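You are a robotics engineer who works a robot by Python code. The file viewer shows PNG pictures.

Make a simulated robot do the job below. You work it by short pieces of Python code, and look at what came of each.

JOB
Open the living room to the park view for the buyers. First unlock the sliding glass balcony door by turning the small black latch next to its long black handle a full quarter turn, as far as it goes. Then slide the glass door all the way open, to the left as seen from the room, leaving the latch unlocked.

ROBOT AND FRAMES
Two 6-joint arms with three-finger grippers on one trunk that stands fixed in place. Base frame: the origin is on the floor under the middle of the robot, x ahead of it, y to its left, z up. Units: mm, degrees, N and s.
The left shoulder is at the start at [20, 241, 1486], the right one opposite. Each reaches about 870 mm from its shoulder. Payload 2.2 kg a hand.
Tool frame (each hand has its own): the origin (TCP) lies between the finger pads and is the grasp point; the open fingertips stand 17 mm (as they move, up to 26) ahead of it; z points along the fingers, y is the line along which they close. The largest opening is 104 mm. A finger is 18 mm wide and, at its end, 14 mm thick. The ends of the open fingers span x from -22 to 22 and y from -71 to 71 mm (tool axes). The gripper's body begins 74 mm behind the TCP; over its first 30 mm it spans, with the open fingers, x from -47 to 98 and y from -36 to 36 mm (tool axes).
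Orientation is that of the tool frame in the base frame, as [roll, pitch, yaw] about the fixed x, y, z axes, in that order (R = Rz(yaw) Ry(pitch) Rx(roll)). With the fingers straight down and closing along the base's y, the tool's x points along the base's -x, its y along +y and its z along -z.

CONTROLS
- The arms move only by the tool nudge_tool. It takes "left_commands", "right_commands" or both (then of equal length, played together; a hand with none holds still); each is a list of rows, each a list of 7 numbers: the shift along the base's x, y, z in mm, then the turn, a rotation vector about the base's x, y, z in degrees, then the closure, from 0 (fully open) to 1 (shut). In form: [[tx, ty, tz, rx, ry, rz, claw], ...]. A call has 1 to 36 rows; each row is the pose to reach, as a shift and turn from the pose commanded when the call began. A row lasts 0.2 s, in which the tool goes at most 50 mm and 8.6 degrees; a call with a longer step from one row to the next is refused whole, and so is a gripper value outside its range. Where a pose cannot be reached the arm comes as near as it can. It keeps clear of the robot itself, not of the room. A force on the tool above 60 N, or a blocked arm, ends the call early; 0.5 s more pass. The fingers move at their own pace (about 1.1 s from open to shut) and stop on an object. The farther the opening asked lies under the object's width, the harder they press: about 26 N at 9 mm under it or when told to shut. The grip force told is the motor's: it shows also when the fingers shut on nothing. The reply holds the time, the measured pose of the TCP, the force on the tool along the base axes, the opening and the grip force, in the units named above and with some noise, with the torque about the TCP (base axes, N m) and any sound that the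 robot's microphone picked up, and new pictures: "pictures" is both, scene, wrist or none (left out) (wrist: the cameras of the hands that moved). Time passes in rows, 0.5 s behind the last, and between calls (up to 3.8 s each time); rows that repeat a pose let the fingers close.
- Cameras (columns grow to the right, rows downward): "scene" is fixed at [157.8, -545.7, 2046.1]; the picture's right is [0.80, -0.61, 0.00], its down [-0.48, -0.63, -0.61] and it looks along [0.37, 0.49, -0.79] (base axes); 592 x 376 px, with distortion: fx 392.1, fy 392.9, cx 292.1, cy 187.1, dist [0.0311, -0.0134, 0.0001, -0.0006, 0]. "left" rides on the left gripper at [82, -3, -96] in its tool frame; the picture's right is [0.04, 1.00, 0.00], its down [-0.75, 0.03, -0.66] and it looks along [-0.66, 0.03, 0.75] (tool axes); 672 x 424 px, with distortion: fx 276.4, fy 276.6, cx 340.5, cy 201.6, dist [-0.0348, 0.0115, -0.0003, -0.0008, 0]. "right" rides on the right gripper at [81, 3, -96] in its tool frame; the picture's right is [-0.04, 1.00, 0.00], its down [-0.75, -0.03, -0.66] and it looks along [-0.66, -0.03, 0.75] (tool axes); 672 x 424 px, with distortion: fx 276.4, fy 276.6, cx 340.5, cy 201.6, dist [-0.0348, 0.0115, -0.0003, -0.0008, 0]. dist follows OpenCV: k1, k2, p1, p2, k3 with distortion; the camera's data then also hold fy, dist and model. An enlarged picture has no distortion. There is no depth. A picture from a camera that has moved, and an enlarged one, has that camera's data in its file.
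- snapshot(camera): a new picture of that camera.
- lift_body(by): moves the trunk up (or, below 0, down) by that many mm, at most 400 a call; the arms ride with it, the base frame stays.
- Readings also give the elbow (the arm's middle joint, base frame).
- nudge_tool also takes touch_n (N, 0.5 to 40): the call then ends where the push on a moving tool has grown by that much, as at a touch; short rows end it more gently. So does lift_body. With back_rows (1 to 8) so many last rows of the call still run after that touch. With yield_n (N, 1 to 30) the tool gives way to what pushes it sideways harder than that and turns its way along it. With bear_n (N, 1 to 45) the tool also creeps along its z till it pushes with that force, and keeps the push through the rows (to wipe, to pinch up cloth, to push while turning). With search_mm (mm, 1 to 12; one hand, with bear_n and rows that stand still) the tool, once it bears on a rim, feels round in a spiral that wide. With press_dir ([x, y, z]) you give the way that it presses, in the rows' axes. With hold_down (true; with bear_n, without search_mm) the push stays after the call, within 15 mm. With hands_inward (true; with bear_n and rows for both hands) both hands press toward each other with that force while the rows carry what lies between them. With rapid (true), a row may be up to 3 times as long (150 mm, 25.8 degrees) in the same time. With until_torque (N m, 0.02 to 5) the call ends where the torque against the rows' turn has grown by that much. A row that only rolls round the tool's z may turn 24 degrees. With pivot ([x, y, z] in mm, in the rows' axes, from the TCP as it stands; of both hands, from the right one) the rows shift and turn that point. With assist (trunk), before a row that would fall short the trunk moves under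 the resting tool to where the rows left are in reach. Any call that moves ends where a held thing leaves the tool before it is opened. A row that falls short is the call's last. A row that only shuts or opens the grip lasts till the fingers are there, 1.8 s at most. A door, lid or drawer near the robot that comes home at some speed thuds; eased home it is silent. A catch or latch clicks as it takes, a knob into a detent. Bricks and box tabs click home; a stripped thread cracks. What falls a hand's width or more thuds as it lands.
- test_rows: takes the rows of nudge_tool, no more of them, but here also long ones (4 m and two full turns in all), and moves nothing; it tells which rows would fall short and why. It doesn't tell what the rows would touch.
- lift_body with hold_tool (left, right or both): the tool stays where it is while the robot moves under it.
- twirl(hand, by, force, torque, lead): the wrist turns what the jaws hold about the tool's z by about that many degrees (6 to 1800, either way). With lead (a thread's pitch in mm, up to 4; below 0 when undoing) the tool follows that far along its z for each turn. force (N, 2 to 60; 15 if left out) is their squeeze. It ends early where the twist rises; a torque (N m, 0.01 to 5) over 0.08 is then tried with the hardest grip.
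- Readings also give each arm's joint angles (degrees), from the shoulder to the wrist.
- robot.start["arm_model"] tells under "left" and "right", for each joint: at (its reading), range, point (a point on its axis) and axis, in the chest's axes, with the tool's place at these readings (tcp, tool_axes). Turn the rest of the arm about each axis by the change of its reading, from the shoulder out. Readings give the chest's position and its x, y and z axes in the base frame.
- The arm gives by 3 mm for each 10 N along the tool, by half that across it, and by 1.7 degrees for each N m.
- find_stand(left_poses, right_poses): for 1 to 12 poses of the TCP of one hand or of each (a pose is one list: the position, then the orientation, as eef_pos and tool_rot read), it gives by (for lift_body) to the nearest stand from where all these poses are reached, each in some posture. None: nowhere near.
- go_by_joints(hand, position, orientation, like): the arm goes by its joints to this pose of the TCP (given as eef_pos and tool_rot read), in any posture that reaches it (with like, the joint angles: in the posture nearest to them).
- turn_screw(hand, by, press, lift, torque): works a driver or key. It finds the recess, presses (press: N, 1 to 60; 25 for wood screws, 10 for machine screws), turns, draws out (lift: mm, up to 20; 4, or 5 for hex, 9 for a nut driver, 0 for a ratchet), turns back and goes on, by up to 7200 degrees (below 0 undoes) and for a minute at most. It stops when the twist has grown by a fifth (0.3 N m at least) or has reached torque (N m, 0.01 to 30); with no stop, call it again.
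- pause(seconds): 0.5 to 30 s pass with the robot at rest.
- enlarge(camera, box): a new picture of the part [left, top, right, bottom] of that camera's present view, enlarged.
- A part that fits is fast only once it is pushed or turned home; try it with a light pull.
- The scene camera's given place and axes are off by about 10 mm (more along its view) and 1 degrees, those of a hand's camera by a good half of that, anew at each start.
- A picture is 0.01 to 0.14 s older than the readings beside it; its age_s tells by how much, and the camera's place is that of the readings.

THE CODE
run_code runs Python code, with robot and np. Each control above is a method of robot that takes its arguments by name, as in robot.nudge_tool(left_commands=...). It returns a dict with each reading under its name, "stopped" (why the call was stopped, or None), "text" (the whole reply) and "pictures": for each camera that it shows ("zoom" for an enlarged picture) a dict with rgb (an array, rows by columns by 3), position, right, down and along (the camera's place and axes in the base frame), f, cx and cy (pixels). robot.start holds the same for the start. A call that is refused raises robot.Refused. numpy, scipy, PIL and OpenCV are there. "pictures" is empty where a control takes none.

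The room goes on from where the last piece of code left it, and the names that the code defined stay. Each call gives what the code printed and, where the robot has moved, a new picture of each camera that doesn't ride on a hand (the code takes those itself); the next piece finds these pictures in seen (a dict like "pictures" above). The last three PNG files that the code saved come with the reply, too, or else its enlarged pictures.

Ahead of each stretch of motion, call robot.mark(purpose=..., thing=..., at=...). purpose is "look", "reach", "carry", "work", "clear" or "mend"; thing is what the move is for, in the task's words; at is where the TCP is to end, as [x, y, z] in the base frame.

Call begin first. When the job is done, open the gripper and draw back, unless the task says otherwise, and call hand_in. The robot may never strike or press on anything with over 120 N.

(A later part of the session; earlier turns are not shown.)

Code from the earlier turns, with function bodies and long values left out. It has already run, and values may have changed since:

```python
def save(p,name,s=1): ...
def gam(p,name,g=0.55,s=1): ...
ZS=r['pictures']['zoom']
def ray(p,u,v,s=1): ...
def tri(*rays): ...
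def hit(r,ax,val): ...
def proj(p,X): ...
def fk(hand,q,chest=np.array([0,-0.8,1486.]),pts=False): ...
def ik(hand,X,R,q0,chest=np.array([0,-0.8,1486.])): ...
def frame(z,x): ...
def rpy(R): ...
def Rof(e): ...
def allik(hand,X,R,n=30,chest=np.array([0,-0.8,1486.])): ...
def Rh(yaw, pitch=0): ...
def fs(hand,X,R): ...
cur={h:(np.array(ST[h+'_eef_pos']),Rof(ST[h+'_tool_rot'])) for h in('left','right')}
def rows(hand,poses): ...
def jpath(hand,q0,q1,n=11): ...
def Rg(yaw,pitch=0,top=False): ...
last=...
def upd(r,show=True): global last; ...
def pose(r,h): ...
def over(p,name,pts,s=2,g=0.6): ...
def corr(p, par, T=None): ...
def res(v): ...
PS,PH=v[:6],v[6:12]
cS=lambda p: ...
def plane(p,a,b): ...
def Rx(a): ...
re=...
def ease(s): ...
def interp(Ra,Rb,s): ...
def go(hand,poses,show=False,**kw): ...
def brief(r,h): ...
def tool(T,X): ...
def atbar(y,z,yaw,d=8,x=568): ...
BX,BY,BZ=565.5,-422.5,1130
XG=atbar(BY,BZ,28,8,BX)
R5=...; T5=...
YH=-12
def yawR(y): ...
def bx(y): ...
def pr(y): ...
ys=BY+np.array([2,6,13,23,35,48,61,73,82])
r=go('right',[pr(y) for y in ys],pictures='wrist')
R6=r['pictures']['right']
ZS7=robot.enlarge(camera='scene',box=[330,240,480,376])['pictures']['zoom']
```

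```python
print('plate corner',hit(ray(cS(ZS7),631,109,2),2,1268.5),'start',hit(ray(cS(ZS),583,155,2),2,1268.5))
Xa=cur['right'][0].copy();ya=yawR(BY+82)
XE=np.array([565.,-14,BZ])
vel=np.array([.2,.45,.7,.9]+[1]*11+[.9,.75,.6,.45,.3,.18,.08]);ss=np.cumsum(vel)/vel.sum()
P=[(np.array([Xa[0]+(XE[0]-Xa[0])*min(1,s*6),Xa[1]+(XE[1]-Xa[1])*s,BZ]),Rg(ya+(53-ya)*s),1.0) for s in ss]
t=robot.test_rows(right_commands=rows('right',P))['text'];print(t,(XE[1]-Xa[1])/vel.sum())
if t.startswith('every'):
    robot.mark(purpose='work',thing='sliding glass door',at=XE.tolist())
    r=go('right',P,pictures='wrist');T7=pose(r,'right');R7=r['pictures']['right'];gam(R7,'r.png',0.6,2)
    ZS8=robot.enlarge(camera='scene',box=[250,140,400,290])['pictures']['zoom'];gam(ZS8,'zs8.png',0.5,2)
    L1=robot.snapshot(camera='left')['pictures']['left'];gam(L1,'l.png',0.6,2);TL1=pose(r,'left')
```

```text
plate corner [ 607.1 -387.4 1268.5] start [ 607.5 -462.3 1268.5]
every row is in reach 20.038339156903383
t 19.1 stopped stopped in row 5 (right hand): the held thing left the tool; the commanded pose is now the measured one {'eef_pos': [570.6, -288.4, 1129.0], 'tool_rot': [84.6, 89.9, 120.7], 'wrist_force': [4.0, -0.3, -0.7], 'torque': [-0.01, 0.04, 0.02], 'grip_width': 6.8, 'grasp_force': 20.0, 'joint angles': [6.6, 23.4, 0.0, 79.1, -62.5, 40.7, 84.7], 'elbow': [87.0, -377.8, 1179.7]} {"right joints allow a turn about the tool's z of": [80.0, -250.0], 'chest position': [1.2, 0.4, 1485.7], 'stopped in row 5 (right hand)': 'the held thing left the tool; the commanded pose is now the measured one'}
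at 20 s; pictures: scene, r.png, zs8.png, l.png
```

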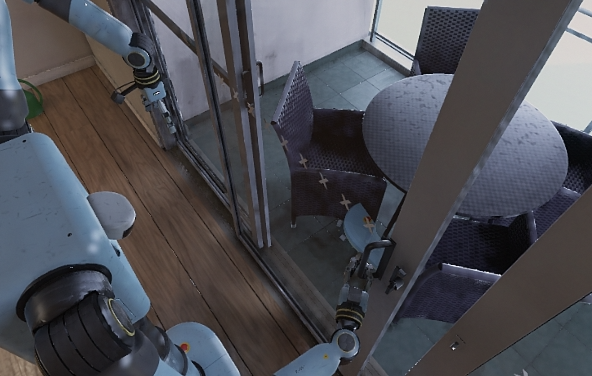

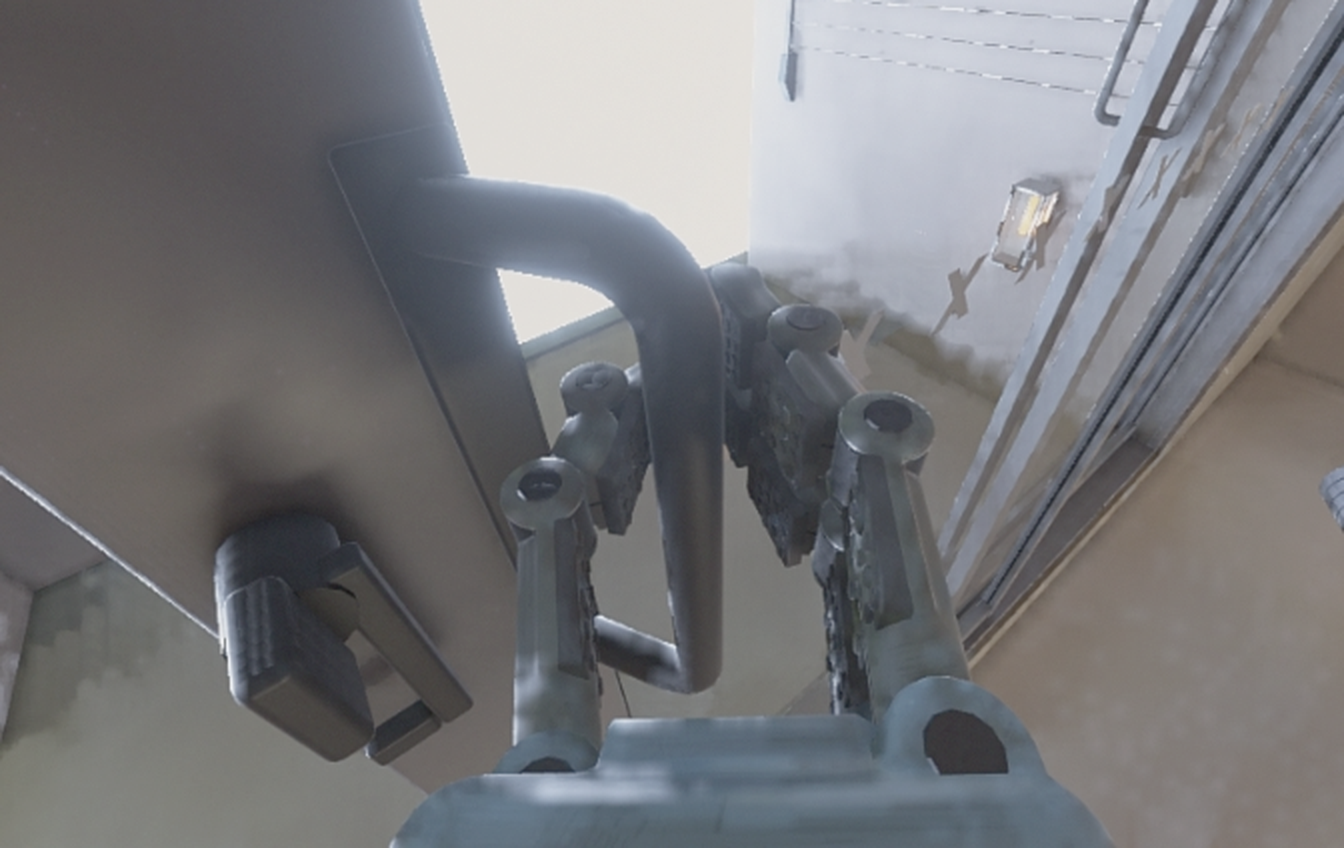

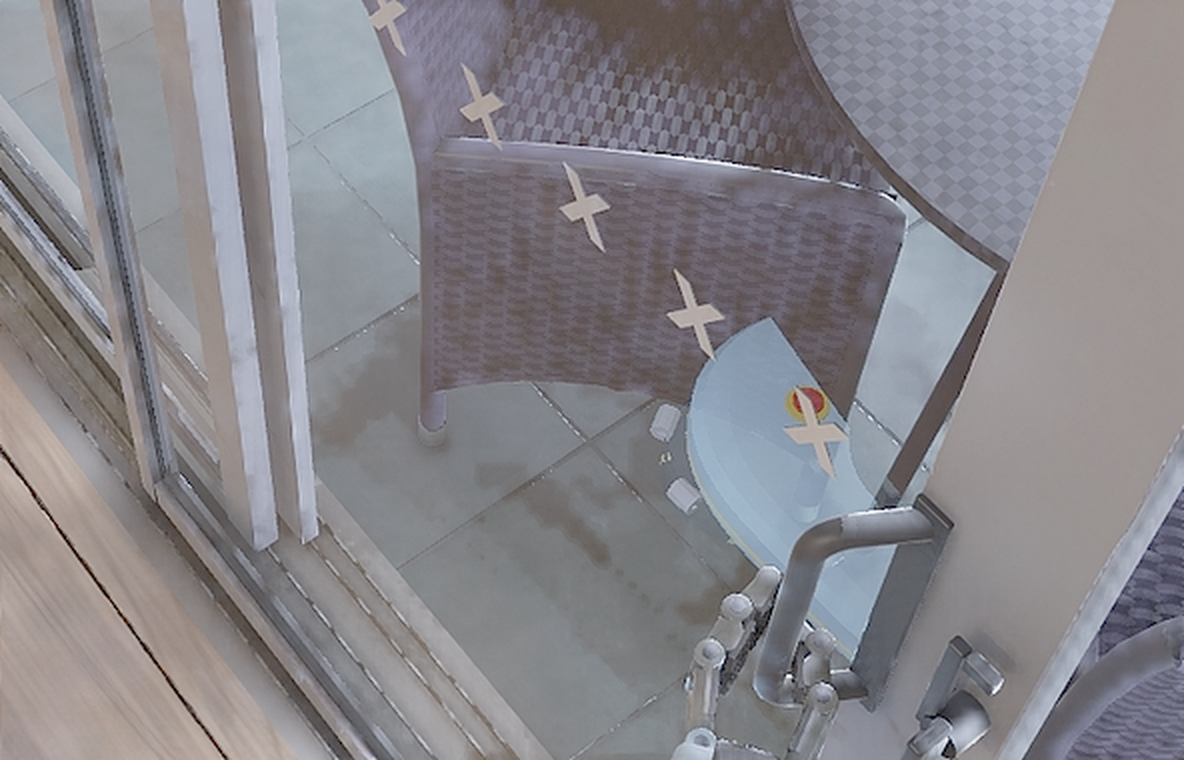

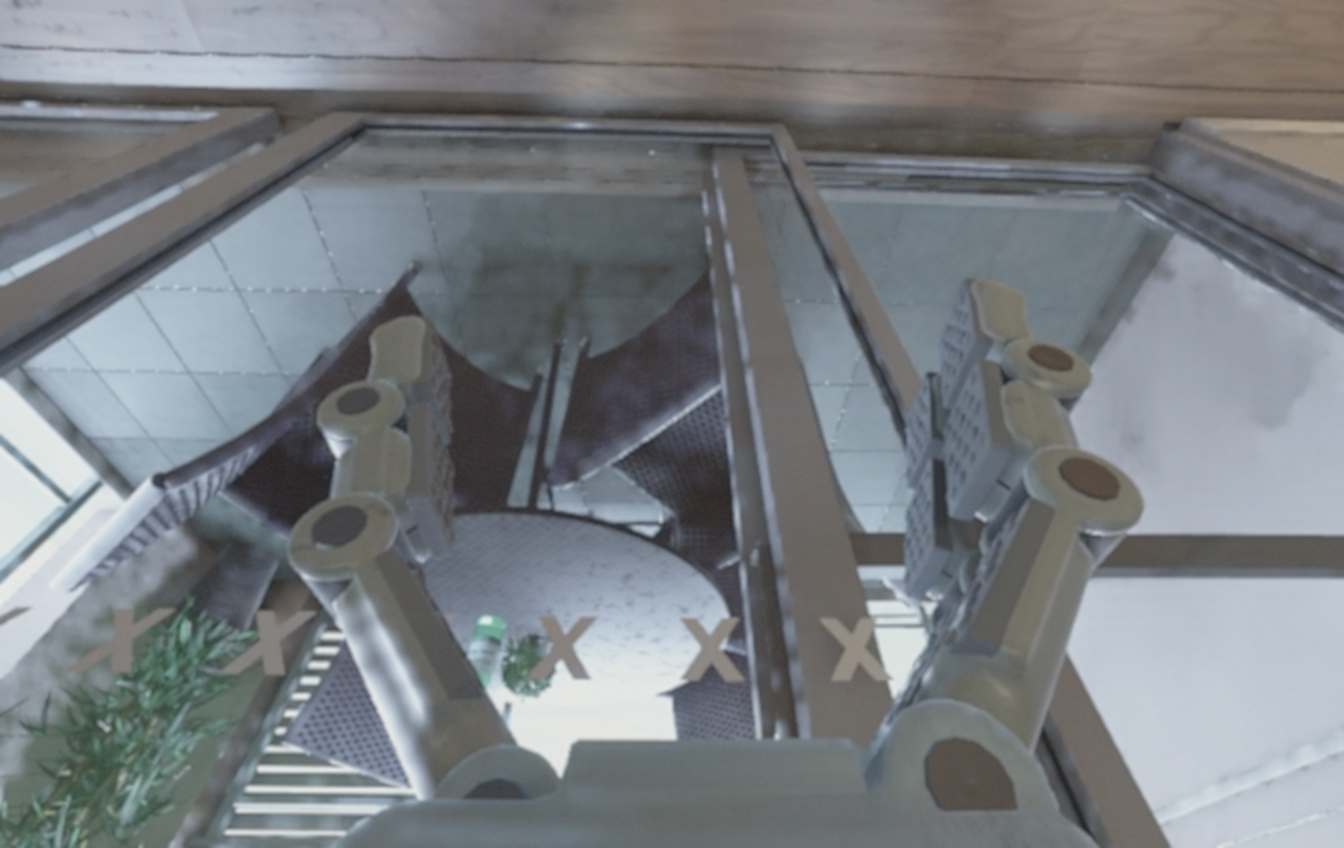

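```python
pc=hit(ray(cS(ZS8),951,528,2),2,1268.5);by=pc[1]+462.3+BY;print(pc,'bar y',by)
c7=corr(R7,PH,T7);n7,d7=plane(c7,(682,360),(698,630));n8,d8=plane(cS(ZS8),(803,575),(776,660))
xy=np.linalg.solve(np.array([n7[:2],n8[:2]]),[d7-n7[2]*BZ,d8-n8[2]*BZ]);print(xy,tool(T7,np.r_[xy,BZ]),tool(T7,np.array([565.5,by,BZ])))
Xa=cur['right'][0].copy();ya=np.degrees(np.arctan2(T7[1][1,2],T7[1][0,2]));print(Xa,ya)
for yaw in (54,57,60):
    ys=list(range(-20,40,3))
    P=[([570,-150,BZ],Rg((ya+yaw)/2),1)]+[([568,y,BZ],Rg(yaw),1) for y in ys]
    t=robot.test_rows(right_commands=rows('right',P))['text'];m=re.search(r'row (\d+)',t);k=int(m.group(1))
    print(yaw,P[k-1][0],t[t.find('('):][:90])
```

```text
[ 606.4 -340.2 1268.5] bar y -300.35646929274225
[ 548.9 -310.7] [ -1.   -5.2 -30.6] [ -1.   -6.7 -11.2]
[ 570.6 -288.4 1129. ] 36.099991823949715
54 [568, 1, 1130] (row 9: the arm would meet the robot's body; short by 3.0 mm and 0.0 degrees; no clear pos
57 [568, 10, 1130] (row 12: the arm would meet the robot's body; short by 4.0 mm and 0.0 degrees; the last po
60 [568, 16, 1130] (row 14: the arm would meet the robot's body; short by 3.0 mm and 0.0 degrees; the last po
at 23 s; pictures: scene
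```

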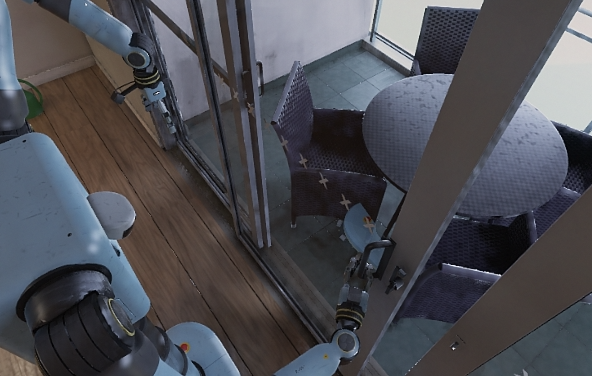

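```python
XE=np.array([566.,1,BZ])
vel=np.array([.15,.3,.5,.7,.85]+[1]*12+[.9,.75,.6,.45,.3,.18,.08]);ss=np.cumsum(vel)/vel.sum()
P=[(np.array([569+(XE[0]-569)*s,Xa[1]+(XE[1]-Xa[1])*s,BZ]),Rg(ya+(57-ya)*s**1.3),1.0) for s in ss]
t=robot.test_rows(right_commands=rows('right',P))['text'];print(t,(XE[1]-Xa[1])/vel.sum())
if t.startswith('every'):
    robot.mark(purpose='work',thing='sliding glass door',at=XE.tolist())
    r=go('right',P,pictures='wrist');T7=pose(r,'right');R7=r['pictures']['right'];gam(R7,'r.png',0.6,2)
    ZS8=robot.enlarge(camera='scene',box=[270,140,390,270])['pictures']['zoom'];gam(ZS8,'zs8.png',0.5,2)
    L1=robot.snapshot(camera='left')['pictures']['left'];gam(L1,'l.png',0.6,2);TL1=pose(r,'left')
```

```text
every row is in reach 16.295045045045047
t 29.9 stopped None {'eef_pos': [569.6, -6.6, 1129.9], 'tool_rot': [103.4, 89.9, 160.7], 'wrist_force': [12.3, -16.0, -1.6], 'torque': [0.08, 0.05, 0.3], 'grip_width': 4.6, 'grasp_force': 12.5, 'joint angles': [14.8, -7.2, 0.0, 74.6, -96.7, 55.4, 89.4], 'elbow': [137.8, -197.6, 1166.7]} {"right joints allow a turn about the tool's z of": [80.0, -260.0], 'chest position': [2.7, -1.9, 1485.9]}
at 30 s; pictures: scene, r.png, zs8.png, l.png
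```

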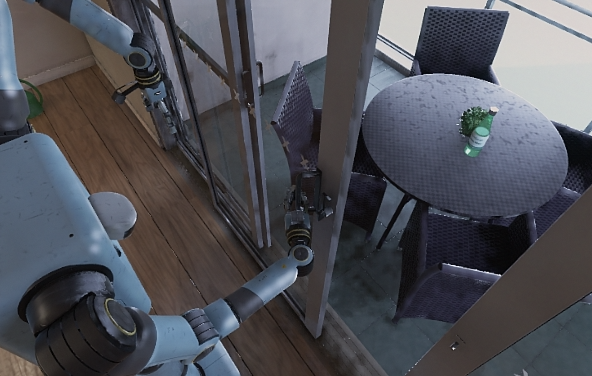

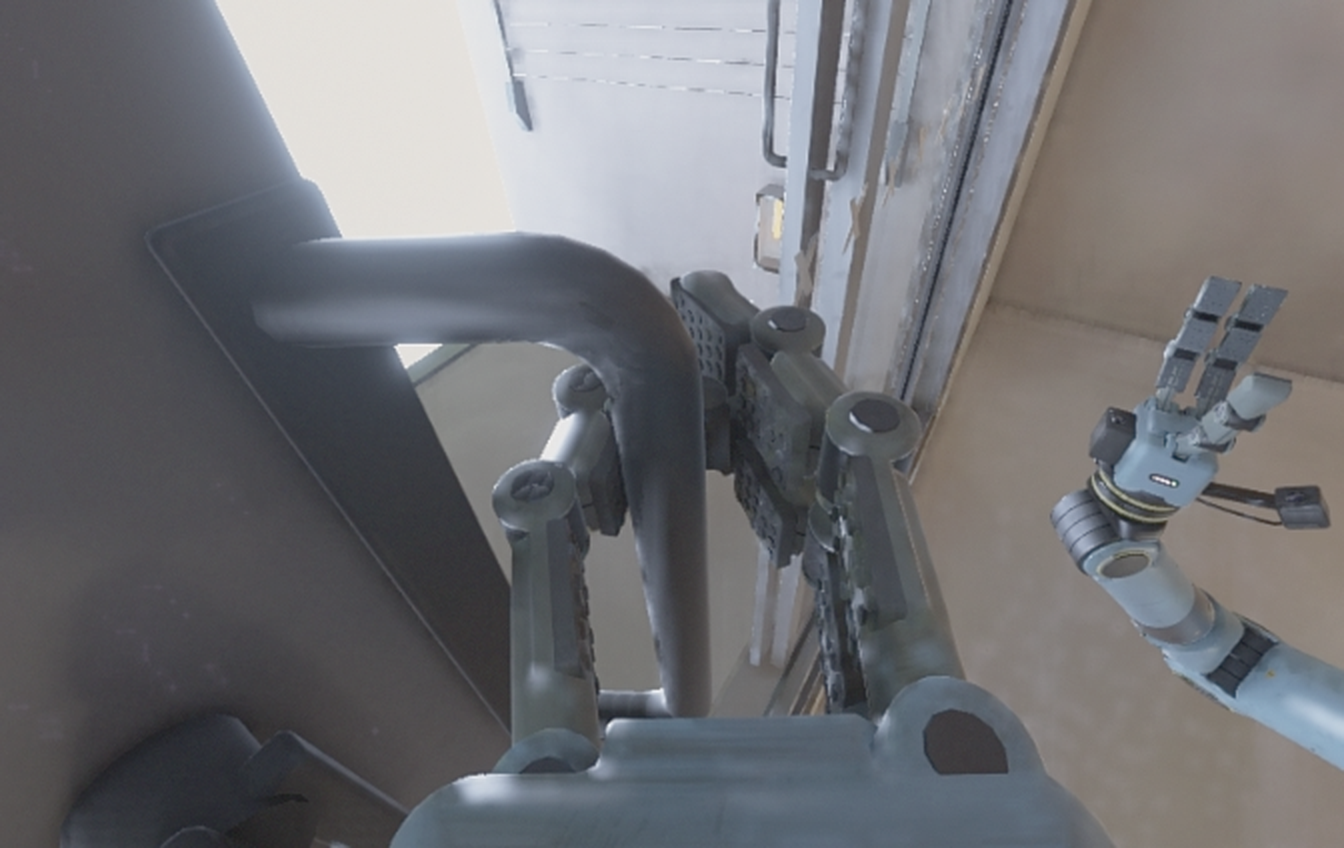

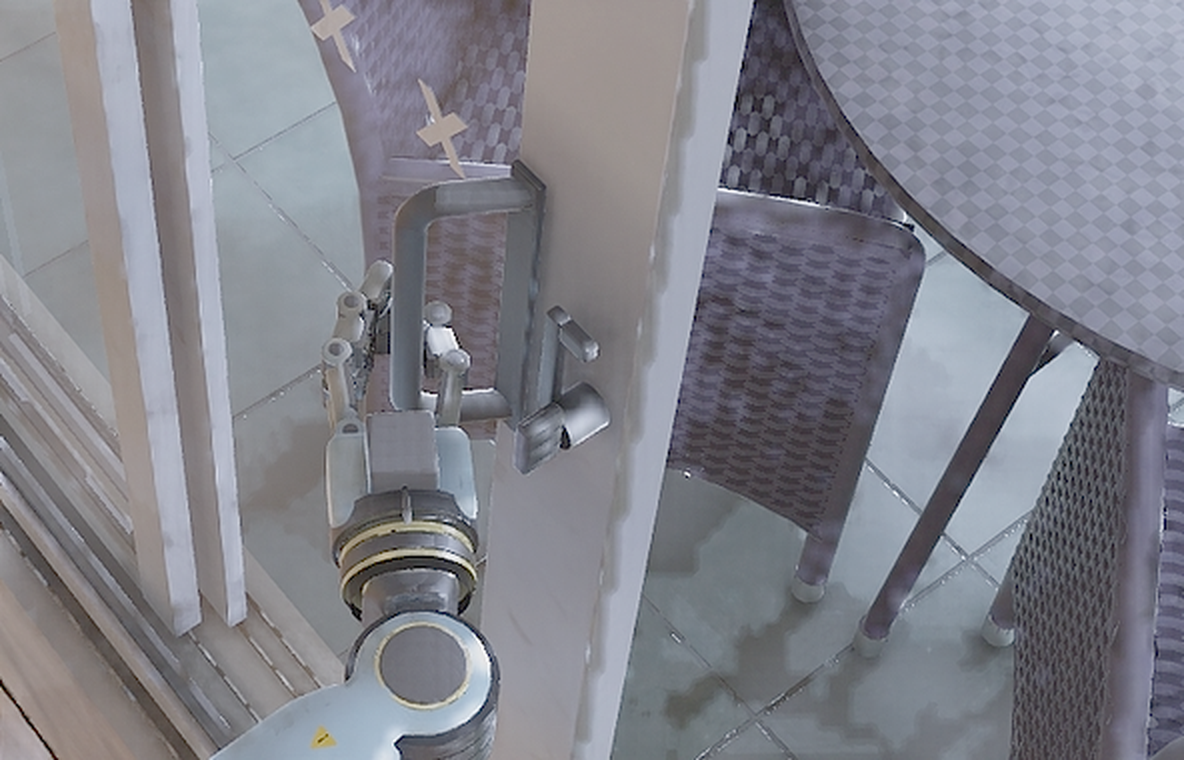

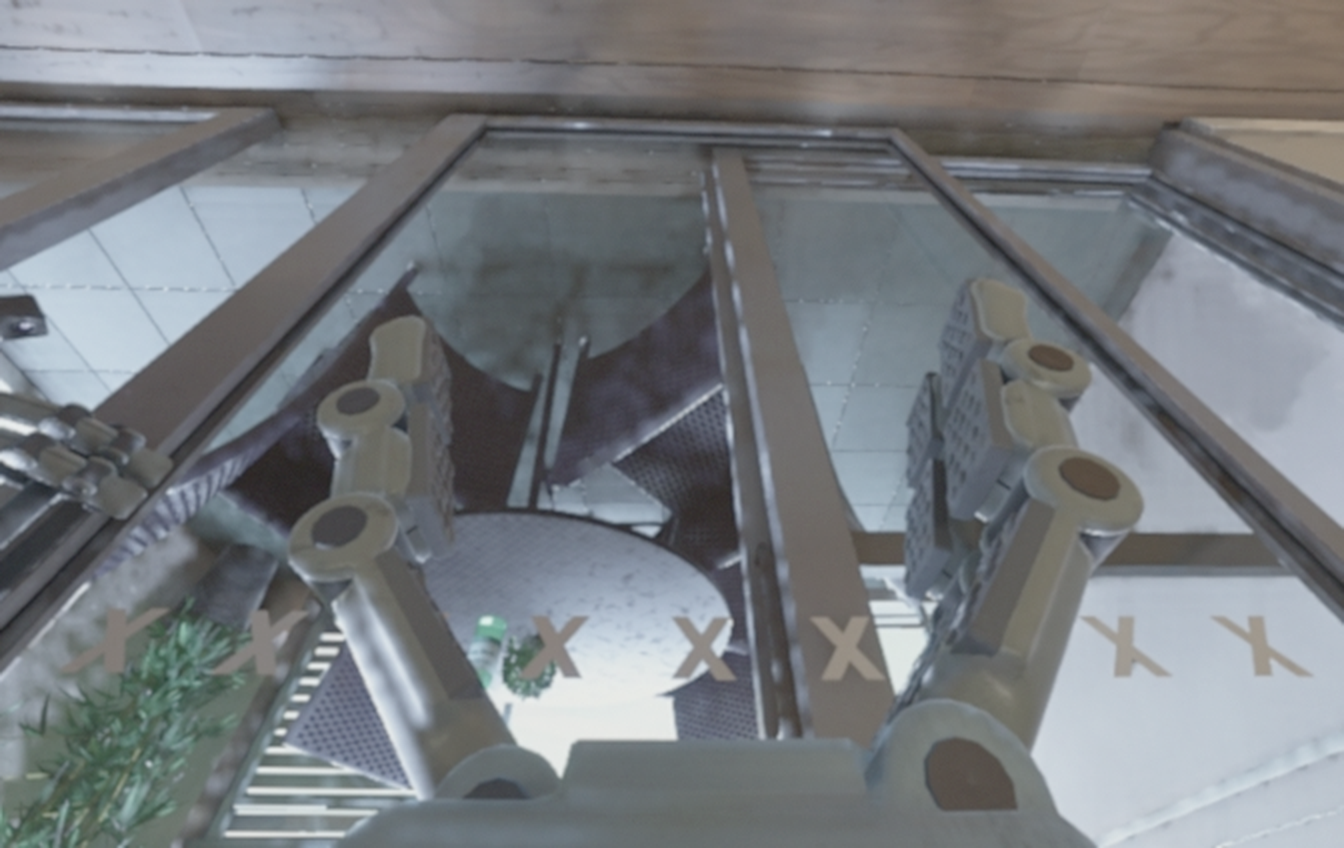

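```python
pc=hit(ray(cS(ZS8),541,191,2),2,1268.5);by=pc[1]+462.3+BY;print(pc,'bar y',by)
c7=corr(R7,PH,T7)
pb=hit(ray(c7,150,238,2),0,607);print('plate bottom corner',pb,hit(ray(c7,150,238,2),2,1069))
n7,d7=plane(c7,(660,440),(685,690))
for x in (563,565,567): print(x,(d7-n7[2]*BZ-n7[0]*x)/n7[1])
# distance from the bar's apparent width
na,da=plane(c7,(618,440),(662,690));nb,db=plane(c7,(702,440),(710,690));ang=np.arccos(abs(na@nb));print('half angle',np.degrees(ang/2))
c5=corr(R5,PH,T5);na5,_=plane(c5,(674,330),(692,590));nb5,_=plane(c5,(744,330),(735,590));a5=np.arccos(abs(na5@nb5))
rad=np.sin(a5/2)*np.linalg.norm(np.array([BX,BY])-c5['position'][:2]);print('radius',rad)
dirn=np.cross(n7,[0,0,1]);dirn*=np.sign(dirn[0]);print('bar',c7['position']+dirn*rad/np.sin(ang/2))
print('in hand',tool(T7,np.array([565,by,BZ])))
print('X mark',hit(ray(cS(ZS8),441,130,2),2,1213.5))
for yaw in (-60,-64,-68):
    for z in (1130,1190):
        X=atbar(by,z,yaw,90,565)
        print(yaw,z,X,allik('left',X,Rg(yaw),15),allik('left',atbar(by,z,yaw,3,565),Rg(yaw),15))
# mirrored limits with the right arm
for yaw in (62,65,68,71):
  for z in (1130,1190):
    ys=list(range(5,80,3))
    P=[([564,y,z],Rg(yaw),1) for y in ys]
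    t=robot.test_rows(right_commands=rows('right',P))['text'];m=re.search(r'row (\d+)',t);k=int(m.group(1)) if m else 0
    print(yaw,P[k-1][0],t[t.find('('):][:90])
```

```text
[ 604.5  -76.7 1268.5] bar y -36.92384771715365
plate bottom corner [ 607.   -73.  1070.5] [ 601.7  -74.  1069. ]
563 -37.63202499281253
565 -35.081626265887806
567 -32.53122753896309
half angle 6.045030190393593
radius 7.933108180014847
bar [ 567.9  -30.6 1046.8]
in hand [ -0.1 -12.5 -28. ]
X mark [ 621.6   15.2 1213.5]
-60 1130 [ 520.   41. 1130.] [array([  7.8,  -2.2,   0. ,  83.9, -93.2,  59.8,  92. ]), array([  7.8,  -2.2,   0. ,  83.9,  86.8, -59.8, -88. ])] [array([ 16.2, -11.1,   0. ,  71.3, -99.2,  56.5,  87.5]), array([ 16.2, -11.1,   0. ,  71.3,  80.7, -56.5, -92.5])]
-60 1190 [ 520.   41. 1190.] [array([  8.1,  -2.5,   0. ,  94.4, -99.6,  61. , 104.3]), array([  8.1,  -2.6,   0. ,  94.4,  80.3, -61. , -75.7])] [array([  15.8,  -12.7,    0. ,   82.5, -107.5,   58.7,  100. ]), array([ 15.8, -12.7,   0. ,  82.5,  72.5, -58.7, -80. ])]
-64 1130 [ 525.5   44.  1130. ] [array([ 11.1,  -0.8,   0. ,  79.8,  88.8, -63.9, -89. ]), array([ 11.1,  -0.7,   0. ,  79.8, -91.2,  63.9,  91. ])] [array([ 18.7,  -9.9,   0. ,  68.1,  82.3, -60.4, -93.3]), array([ 18.7,  -9.9,   0. ,  68.1, -97.7,  60.4,  86.7])]
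-64 1190 [ 525.5   44.  1190. ] [array([ 11.2,  -0.9,   0. ,  90.4, -96.5,  64.6, 102.9]), array([ 11.2,  -0.9,   0. ,  90.5,  83.5, -64.6, -77. ])] [array([  18.1,  -11.2,    0. ,   79.6, -105. ,   62.3,   99. ]), array([ 18.1, -11.2,   0. ,  79.6,  75. , -62.2, -81. ])]
-68 1130 [ 531.3   46.5 1130. ] [array([ 14.5,   0.4,   0. ,  75.2,  90.4, -68.1, -90.3]), array([ 14.5,   0.4,   0. ,  75.2, -89.5,  68.1,  89.7])] [array([ 21.4,  -8.8,   0. ,  64.5,  83.6, -64.3, -94.3]), array([ 21.3,  -8.8,   0. ,  64.5, -96.3,  64.3,  85.7])]
-68 1190 [ 531.3   46.5 1190. ] [array([ 14.5,   0.4,   0. ,  86.1, -93.8,  68.4, 101.4]), array([ 14.5,   0.4,   0. ,  86.1,  86.2, -68.4, -78.6])] [array([  20.6,  -10. ,    0. ,   76.3, -102.6,   65.8,   97.8]), array([ 20.6, -10. ,   0. ,  76.3,  77.4, -65.8, -82.2])]
62 [564, 20, 1130] (row 6: the arm would meet the robot's body; short by 3.0 mm and 0.0 degrees; no clear pos
62 [564, 11, 1190] (row 3: the arm would meet the robot's body; short by 3.0 mm and 0.0 degrees; no clear pos
65 [564, 32, 1130] (row 10: the arm would meet the robot's body; short by 5.0 mm and 0.0 degrees; no clear po
65 [564, 20, 1190] (row 6: the arm would meet the robot's body; short by 4.0 mm and 0.0 degrees; no clear pos
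68 [564, 44, 1130] (row 14: the arm would meet the robot's body; short by 4.0 mm and 0.0 degrees; no clear po
68 [564, 32, 1190] (row 10: the arm would meet the robot's body; short by 5.0 mm and 0.0 degrees; the last po
71 [564, 56, 1130] (row 18: the arm would meet the robot's body; short by 4.0 mm and 0.0 degrees; the last po
71 [564, 44, 1190] (row 14: the arm would meet the robot's body; short by 5.0 mm and 0.0 degrees; the last po
at 30 s; pictures: scene
```

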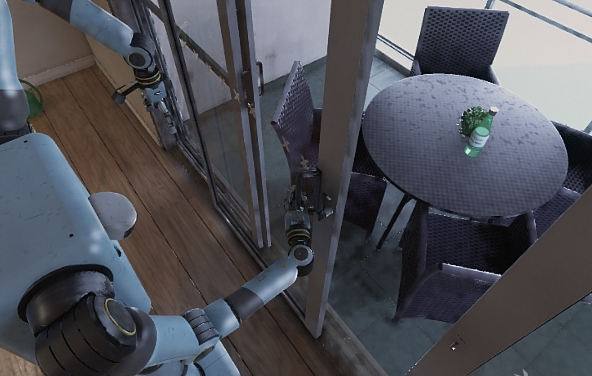

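```python
by=-35.
qL0=last['left_joint angles']
for X,yaw in [(atbar(by,1130,-69,100,560),-69),(np.array([490,90,1130.]),-55)]:
  for top in (False,True):
    for q in allik('left',X,Rg(yaw,0,top),20):
        if q[4]<0:
            print(X,yaw,top,q);jpath('left',qL0,q,6)
def outline(w):
    # 2D finger outline samples (tool y, tool z, radius)
    h=w/2;k1=h*0.85+18;k2=h*0.55+26;pts=[]
    for sgn in(-1,1):
        ch=[(h+7,15,7),(k1,-5.5,7),(k2,-35.5,7),(22,-76,8),(28,-85,8),(28,-140,8)]
        for a,b in zip(ch[:-1],ch[1:]):
            for s in np.linspace(0,1,6):
                p=np.array(a)*(1-s)+np.array(b)*s;pts.append((sgn*p[0],p[1],p[2]))
    return np.array(pts)
def clear(X,yaw,w,by):
    o=outline(w);c,s=np.cos(np.radians(yaw)),np.sin(np.radians(yaw))
    px=X[0]+o[:,1]*c-o[:,0]*s;py=X[1]+o[:,1]*s+o[:,0]*c
    def rect(x0,x1,y0,y1): return (np.hypot(np.maximum(np.maximum(x0-px,px-x1),0),np.maximum(np.maximum(y0-py,py-y1),0))-o[:,2]).min()
    return dict(bar=round((np.hypot(px-565,py-by)-8-o[:,2]).min()),paddle=round(rect(566,600,by-91,by-80)),plate=round(rect(604,640,by-108,by-15)),glass=round(rect(620,640,by-15,by+900)))
REL=[([569,-7],57,20),([569,-13],56,40),([562,-27],53,46),([551,-43],49,46),([536,-60],44,46),([514,-82],38,50),([490,-112],32,65),([468,-150],26,85),([452,-190],20,104),([443,-220],16,104),([440,-232],15,104)]
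for X,yaw,w in REL: print(X,yaw,w,clear(X,yaw,w,by))
PREL=[(np.r_[X,BZ],Rg(yaw),1-w/104) for X,yaw,w in REL]
print(robot.test_rows(right_commands=rows('right',PREL))['text'])
for d in (100,60,30,10,0,-3): print(d,clear(atbar(by,1130,-69,d,565),-69,36,by))
print(clear(atbar(by,1130,-69,100,560),-69,114,by))
```

```text
[ 524.2   58.4 1130. ] -69 False [ 13.9   2.1   0.   76.  -88.   69.5  89.9]
0.0 [ 364.2  366.2 1280.3] dev 0 maxx 411 elbow [ 154.5  463.3 1711.6] wrist [ 363.9  366.2 1492.5]
0.2 [ 516.1  430.1 1334.5] dev 173 maxx 556 elbow [  85.5  558.5 1600.8] wrist [ 363.7  464.8 1478.1]
0.4 [ 558.6  474.7 1382. ] dev 240 maxx 605 elbow [  44.4  582.  1449.1] wrist [ 355.6  532.2 1404.7]
0.6 [ 549.7  439.6 1336.1] dev 207 maxx 608 elbow [  45.4  528.3 1298.9] wrist [ 363.5  530.4 1289.9]
0.8 [ 548.   292.2 1223.9] dev 129 maxx 619 elbow [  82.3  409.6 1192.9] wrist [ 399.1  436.6 1179.5]
1.0 [ 524.2   58.4 1130. ] dev 0 maxx 600 elbow [ 131.3  252.7 1160.7] wrist [ 448.1  256.4 1130. ]
[ 524.2   58.4 1130. ] -69 True [ 13.9   2.1   0.   76.  -88.   69.5 -90.1]
0.0 [ 364.2  366.2 1280.3] dev 0 maxx 411 elbow [ 154.5  463.3 1711.6] wrist [ 363.9  366.2 1492.5]
0.2 [ 516.1  430.1 1334.5] dev 173 maxx 579 elbow [  85.5  558.5 1600.8] wrist [ 363.8  464.8 1478.1]
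0.4 [ 558.6  474.8 1382.1] dev 240 maxx 603 elbow [  44.4  582.  1449.1] wrist [ 355.6  532.2 1404.7]
0.6 [ 549.7  439.7 1336.1] dev 207 maxx 602 elbow [  45.4  528.3 1298.9] wrist [ 363.5  530.4 1289.9]
0.8 [ 548.   292.3 1223.9] dev 129 maxx 619 elbow [  82.3  409.6 1192.9] wrist [ 399.1  436.7 1179.5]
1.0 [ 524.2   58.4 1130. ] dev 0 maxx 600 elbow [ 131.4  252.7 1160.7] wrist [ 448.1  256.5 1129.9]
[ 490.   90. 1130.] -55 False [  0.    3.8   0.   92.9 -88.3  54.9  93.6]
0.0 [ 364.2  366.2 1280.3] dev 0 maxx 411 elbow [ 154.5  463.3 1711.6] wrist [ 363.9  366.2 1492.5]
0.2 [ 489.7  410.9 1298.8] dev 134 maxx 529 elbow [  91.5  557.8 1599.2] wrist [ 355.1  448.  1458.6]
0.4 [ 534.3  430.1 1326.9] dev 187 maxx 583 elbow [  41.7  582.3 1450.9] wrist [ 340.   496.1 1381.1]
0.6 [ 521.9  392.  1299.2] dev 158 maxx 578 elbow [  19.   531.6 1302.2] wrist [ 333.   486.2 1277.4]
0.8 [ 504.7  273.7 1216.2] dev 90 maxx 572 elbow [  25.2  416.7 1190.4] wrist [ 343.1  406.5 1180.6]
1.0 [ 490.   90. 1130.] dev 0 maxx 563 elbow [  50.3  262.9 1143.9] wrist [ 368.2  263.8 1130. ]
[ 490.   90. 1130.] -55 True [  0.1   3.8   0.   92.9 -88.3  54.9 -86.4]
0.0 [ 364.2  366.2 1280.3] dev 0 maxx 411 elbow [ 154.5  463.3 1711.6] wrist [ 363.9  366.2 1492.5]
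0.2 [ 489.7  411.  1298.8] dev 135 maxx 556 elbow [  91.5  557.8 1599.2] wrist [ 355.1  448.  1458.6]
0.4 [ 534.3  430.2 1326.9] dev 187 maxx 588 elbow [  41.7  582.3 1450.9] wrist [ 340.   496.1 1381.1]
0.6 [ 521.9  392.2 1299.2] dev 158 maxx 567 elbow [  19.   531.6 1302.2] wrist [ 333.   486.3 1277.4]
0.8 [ 504.8  273.8 1216.2] dev 90 maxx 572 elbow [  25.2  416.7 1190.4] wrist [ 343.1  406.6 1180.6]
1.0 [ 490.   90. 1130.] dev 0 maxx 563 elbow [  50.3  262.9 1144. ] wrist [ 368.3  263.8 1129.9]
[569, -7] 57 20 {'bar': 3, 'paddle': 21, 'plate': 17, 'glass': 22}
[569, -13] 56 40 {'bar': 12, 'paddle': 19, 'plate': 7, 'glass': 13}
[562, -27] 53 46 {'bar': 13, 'paddle': 21, 'plate': 7, 'glass': 18}
[551, -43] 49 46 {'bar': 10, 'paddle': 15, 'plate': 14, 'glass': 30}
[536, -60] 44 46 {'bar': 21, 'paddle': 15, 'plate': 29, 'glass': 49}
[514, -82] 38 50 {'bar': 45, 'paddle': 19, 'plate': 51, 'glass': 82}
[490, -112] 32 65 {'bar': 75, 'paddle': 37, 'plate': 73, 'glass': 123}
[468, -150] 26 85 {'bar': 108, 'paddle': 81, 'plate': 103, 'glass': 161}
[452, -190] 20 104 {'bar': 137, 'paddle': 113, 'plate': 146, 'glass': 184}
[443, -220] 16 104 {'bar': 160, 'paddle': 122, 'plate': 157, 'glass': 203}
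[440, -232] 15 104 {'bar': 170, 'paddle': 128, 'plate': 160, 'glass': 211}
every row is in reach
100 {'bar': 74, 'paddle': 153, 'plate': 106, 'glass': 55}
60 {'bar': 36, 'paddle': 113, 'plate': 66, 'glass': 40}
30 {'bar': 14, 'paddle': 83, 'plate': 36, 'glass': 30}
10 {'bar': 10, 'paddle': 63, 'plate': 17, 'glass': 22}
0 {'bar': 14, 'paddle': 53, 'plate': 7, 'glass': 19}
-3 {'bar': 15, 'paddle': 50, 'plate': 5, 'glass': 18}
{'bar': 90, 'paddle': 160, 'plate': 111, 'glass': 24}
at 30 s; pictures: scene
```

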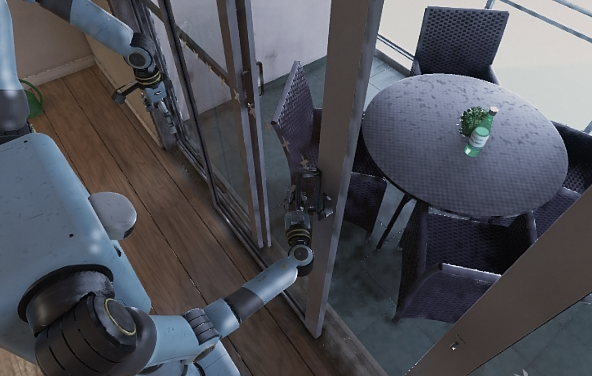

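```python
robot.mark(purpose='clear',thing='long black handle of the sliding glass door',at=[440,-232,BZ])
r=go('right',[(np.array([568.,-7,BZ]),Rg(57),0.75),(np.array([567.,-12,BZ]),Rg(56),1-43/104)],pictures='wrist');gam(r['pictures']['right'],'r.png',0.6,2)
```

```text
t 30.8 stopped None {'eef_pos': [563.6, -11.9, 1130.1], 'tool_rot': [118.3, 89.9, 174.5], 'wrist_force': [0.3, 0.0, -0.7], 'torque': [0.03, 0.01, 0.03], 'grip_width': 43.9, 'grasp_force': 0.1, 'joint angles': [13.9, -6.6, 0.0, 75.9, -96.3, 54.7, 89.9], 'elbow': [131.4, -201.0, 1164.3]} {"right joints allow a turn about the tool's z of": [80.0, -260.0], 'chest position': [0.8, 1.7, 1486.5]}
at 31 s; pictures: scene, r.png
```

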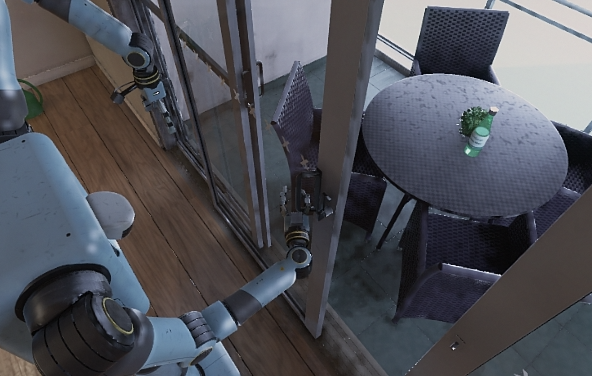

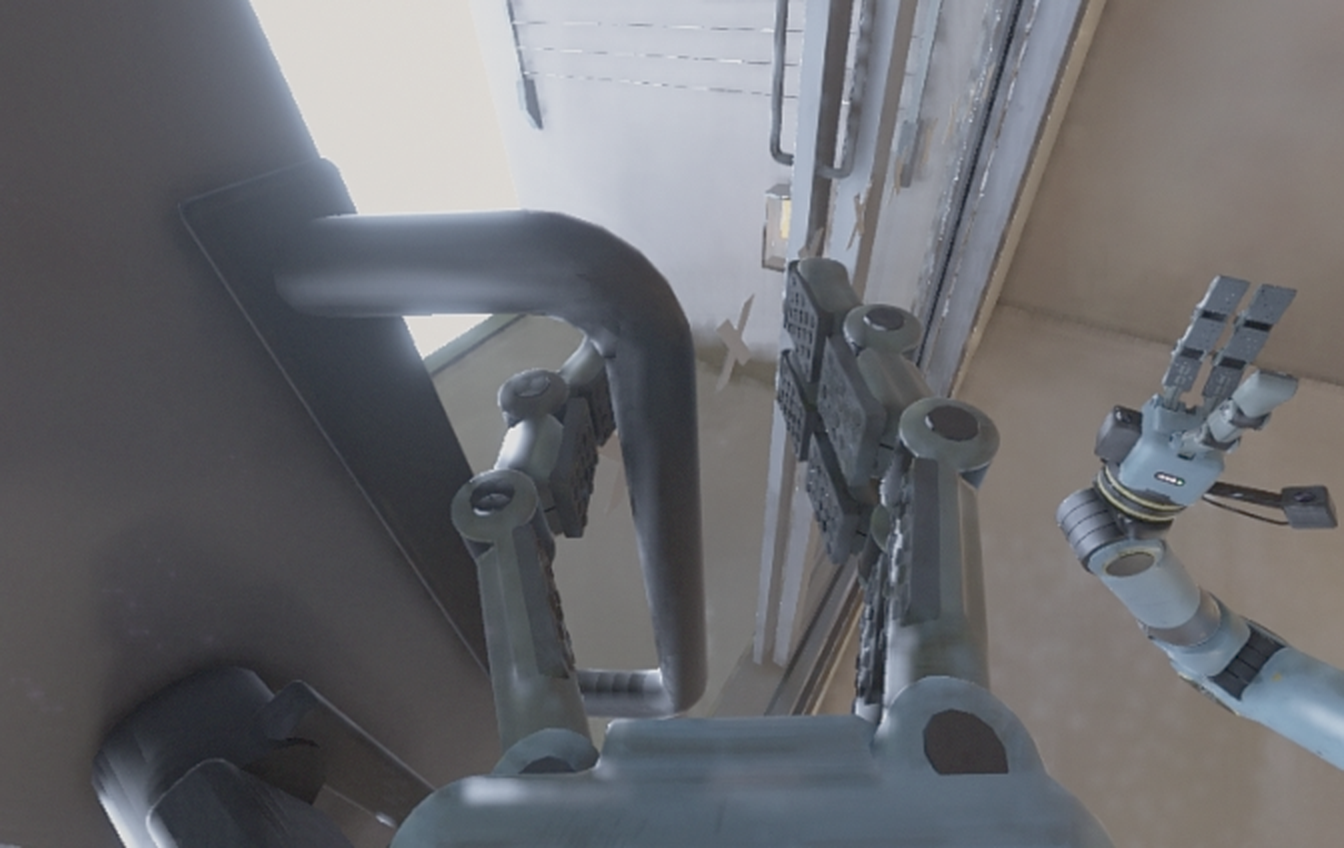

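```python
cur['right']=(pose(last,'right')[0],Rg(56))
REL2=[([565,-20],54.5,46),([561,-31],52,46),([551.5,-44],49,46)]+REL[4:]
PREL=[(np.r_[X,BZ],Rg(yaw),1-w/104) for X,yaw,w in REL2]
print(robot.test_rows(right_commands=rows('right',PREL))['text'])
robot.mark(purpose='clear',thing='long black handle of the sliding glass door',at=[440,-232,BZ])
r=go('right',PREL,pictures='wrist');T8=pose(r,'right');R8=r['pictures']['right'];gam(R8,'r.png',0.6,2)
ZS9=robot.enlarge(camera='scene',box=[270,140,390,270])['pictures']['zoom'];gam(ZS9,'zs9.png',0.5,2)
XLp=np.array([480,100,1130.])
q,e=ik('left',XLp,Rg(-55),[0,3.8,0,92.9,-88.3,54.9,93.6]);print(q,e);jpath('left',last['left_joint angles'],q)
```

```text
every row is in reach
t 33.2 stopped None {'eef_pos': [440.2, -231.6, 1131.0], 'tool_rot': [177.7, 89.7, -166.9], 'wrist_force': [0.2, -0.8, 0.8], 'torque': [0.0, 0.0, 0.04], 'grip_width': 103.8, 'grasp_force': 0.1, 'joint angles': [-22.4, 10.8, 0.0, 112.7, -80.8, 11.1, 90.7], 'elbow': [-80.5, -308.9, 1163.5]} {"right joints allow a turn about the tool's z of": [80.0, -260.0], 'chest position': [1.0, 0.1, 1487.0]}
[ -1.6   5.5   0.   94.6 -86.6  54.6  93.6] 3.568691689372438e-13
0.0 [ 363.5  365.6 1279.5] dev 0 maxx 411 elbow [ 154.9  463.3 1711.4] wrist [ 363.5  365.9 1491.7]
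0.1 [ 432.9  389.2 1281.3] dev 73 maxx 465 elbow [ 123.7  517.7 1662.1] wrist [ 360.5  408.1 1479.9]
0.2 [ 486.7  407.4 1295.5] dev 131 maxx 526 elbow [  93.   557.  1600.5] wrist [ 354.2  445.5 1456.9]
0.3 [ 519.1  420.1 1312.9] dev 168 maxx 565 elbow [  65.2  579.  1530. ] wrist [ 346.3  474.7 1423.3]
0.4 [ 531.   424.  1323.3] dev 183 maxx 581 elbow [  42.4  582.6 1454.6] wrist [ 338.5  492.5 1380.6]
0.5 [ 527.8  414.3 1319.4] dev 176 maxx 581 elbow [  25.9  567.6 1378.9] wrist [ 332.4  496.3 1331.4]
0.6 [ 517.2  386.9 1298.6] dev 154 maxx 574 elbow [  16.6  534.8 1307.5] wrist [ 329.5  484.1 1279.2]
0.7 [ 505.7  340.1 1263. ] dev 122 maxx 569 elbow [  14.4  486.  1244.8] wrist [ 330.7  455.1 1228.4]
0.8 [ 496.5  274.4 1218.2] dev 86 maxx 565 elbow [  18.6  423.8 1194.7] wrist [ 336.3  409.3 1183.5]
0.9 [ 489.   192.9 1171.2] dev 46 maxx 561 elbow [  27.8  351.6 1160.4] wrist [ 345.9  348.  1149.2]
1.0 [ 480.  100. 1130.] dev 0 maxx 553 elbow [  40.3  273.4 1144. ] wrist [ 358.2  273.8 1130. ]
at 33 s; pictures: scene, r.png, zs9.png
```

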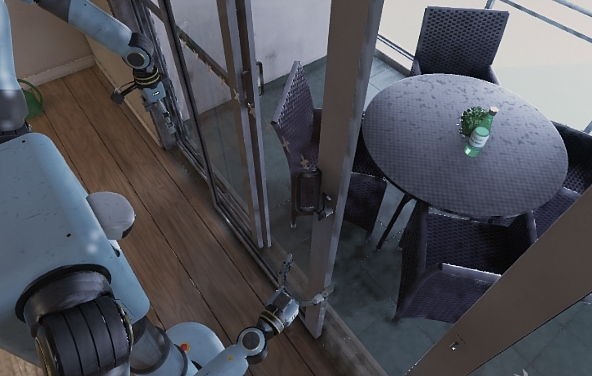

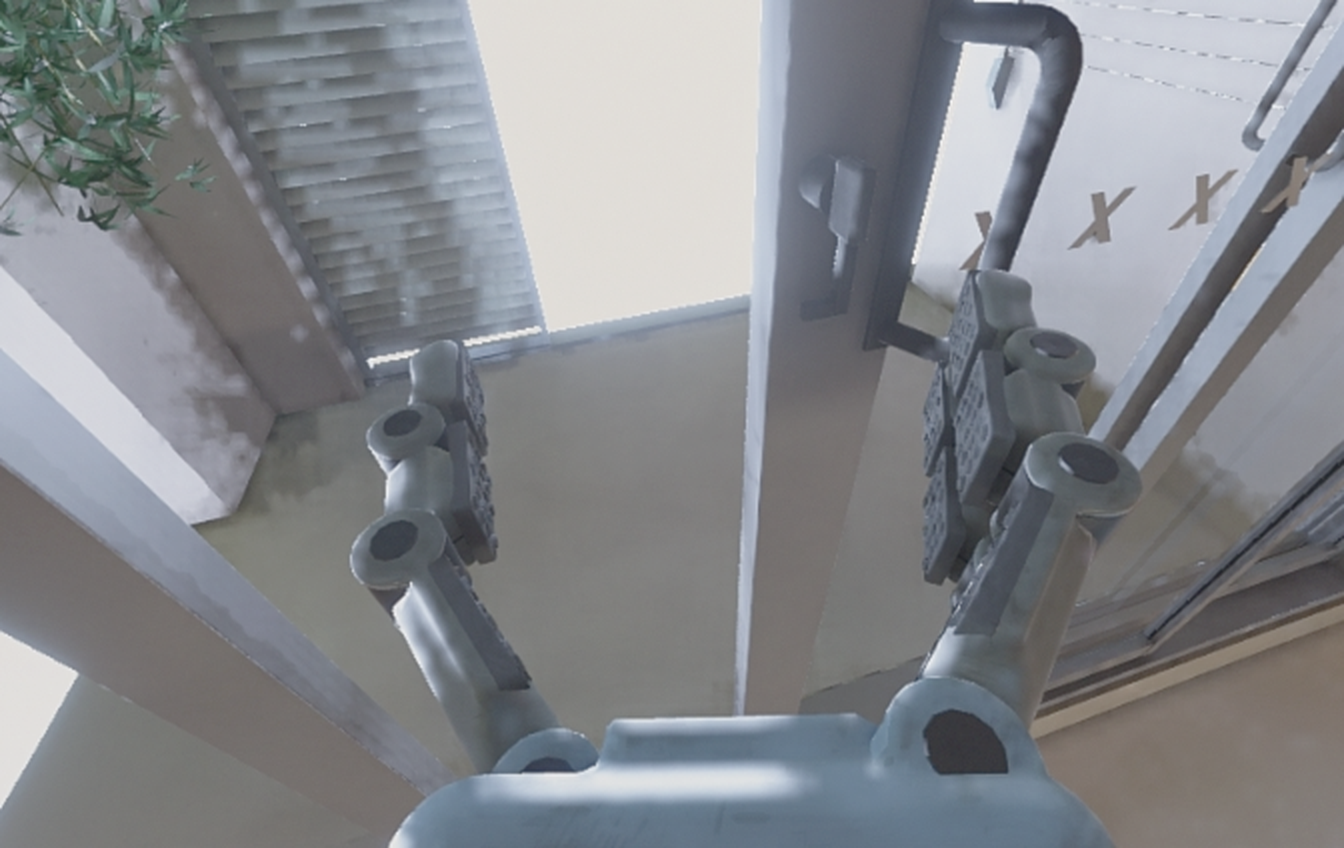

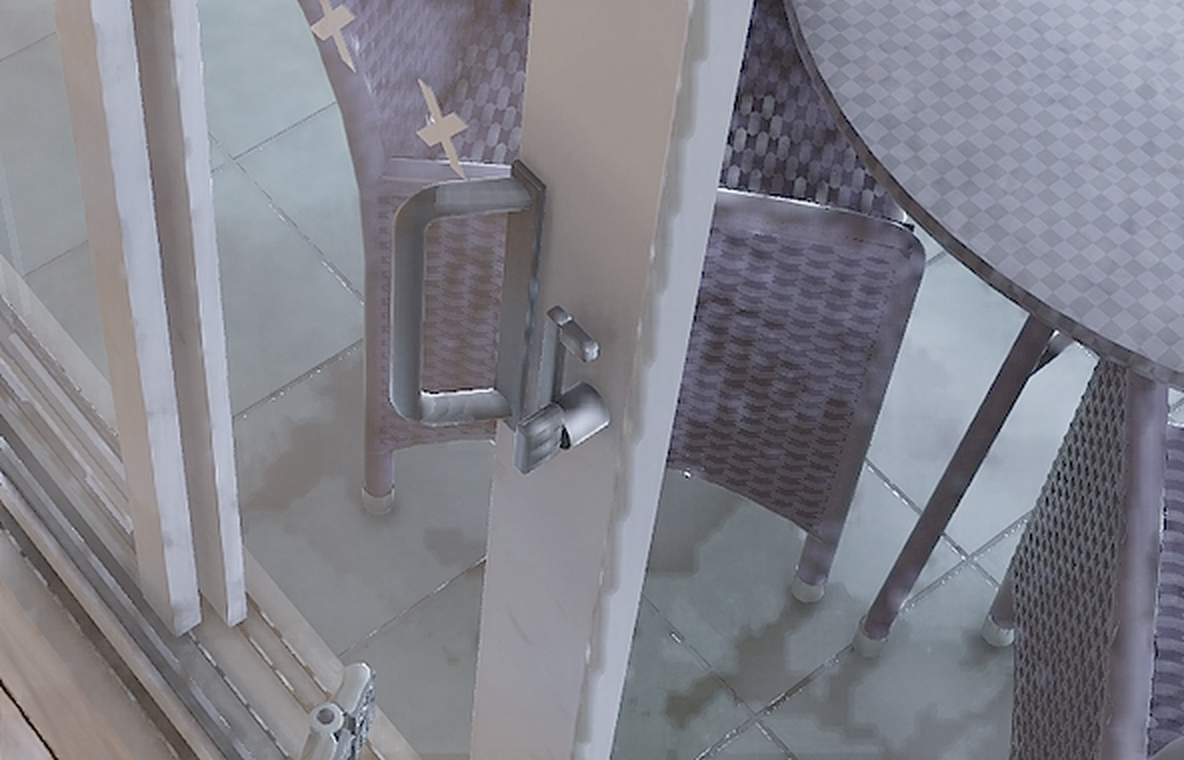

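```python
e_=rpy(Rg(-55));print(e_,np.abs(Rof(e_)-Rg(-55)).max())
robot.mark(purpose='reach',thing='long black handle of the sliding glass door',at=[565,by,1130])
r=robot.go_by_joints(hand='left',position=XLp.tolist(),orientation=e_.tolist(),like=q.tolist());upd(r,False);brief(r,'left')
TL2=pose(r,'left');cur['left']=TL2
L2=robot.snapshot(camera='left')['pictures']['left'];gam(L2,'l.png',0.6,2)
R9=robot.snapshot(camera='right')['pictures']['right'];gam(R9,'r.png',0.6,2);T9=pose(r,'right')
```

```text
[55. 90.  0.] 1.1102230246251565e-16
Traceback (most recent call last):
  File "code34", line 4, in <module>
    r=robot.go_by_joints(hand='left',position=XLp.tolist(),orientation=e_.tolist(),like=q.tolist());upd(r,False);brief(r,'left')
Refused: it found no way there; nothing moved
at 33 s; pictures: scene
```

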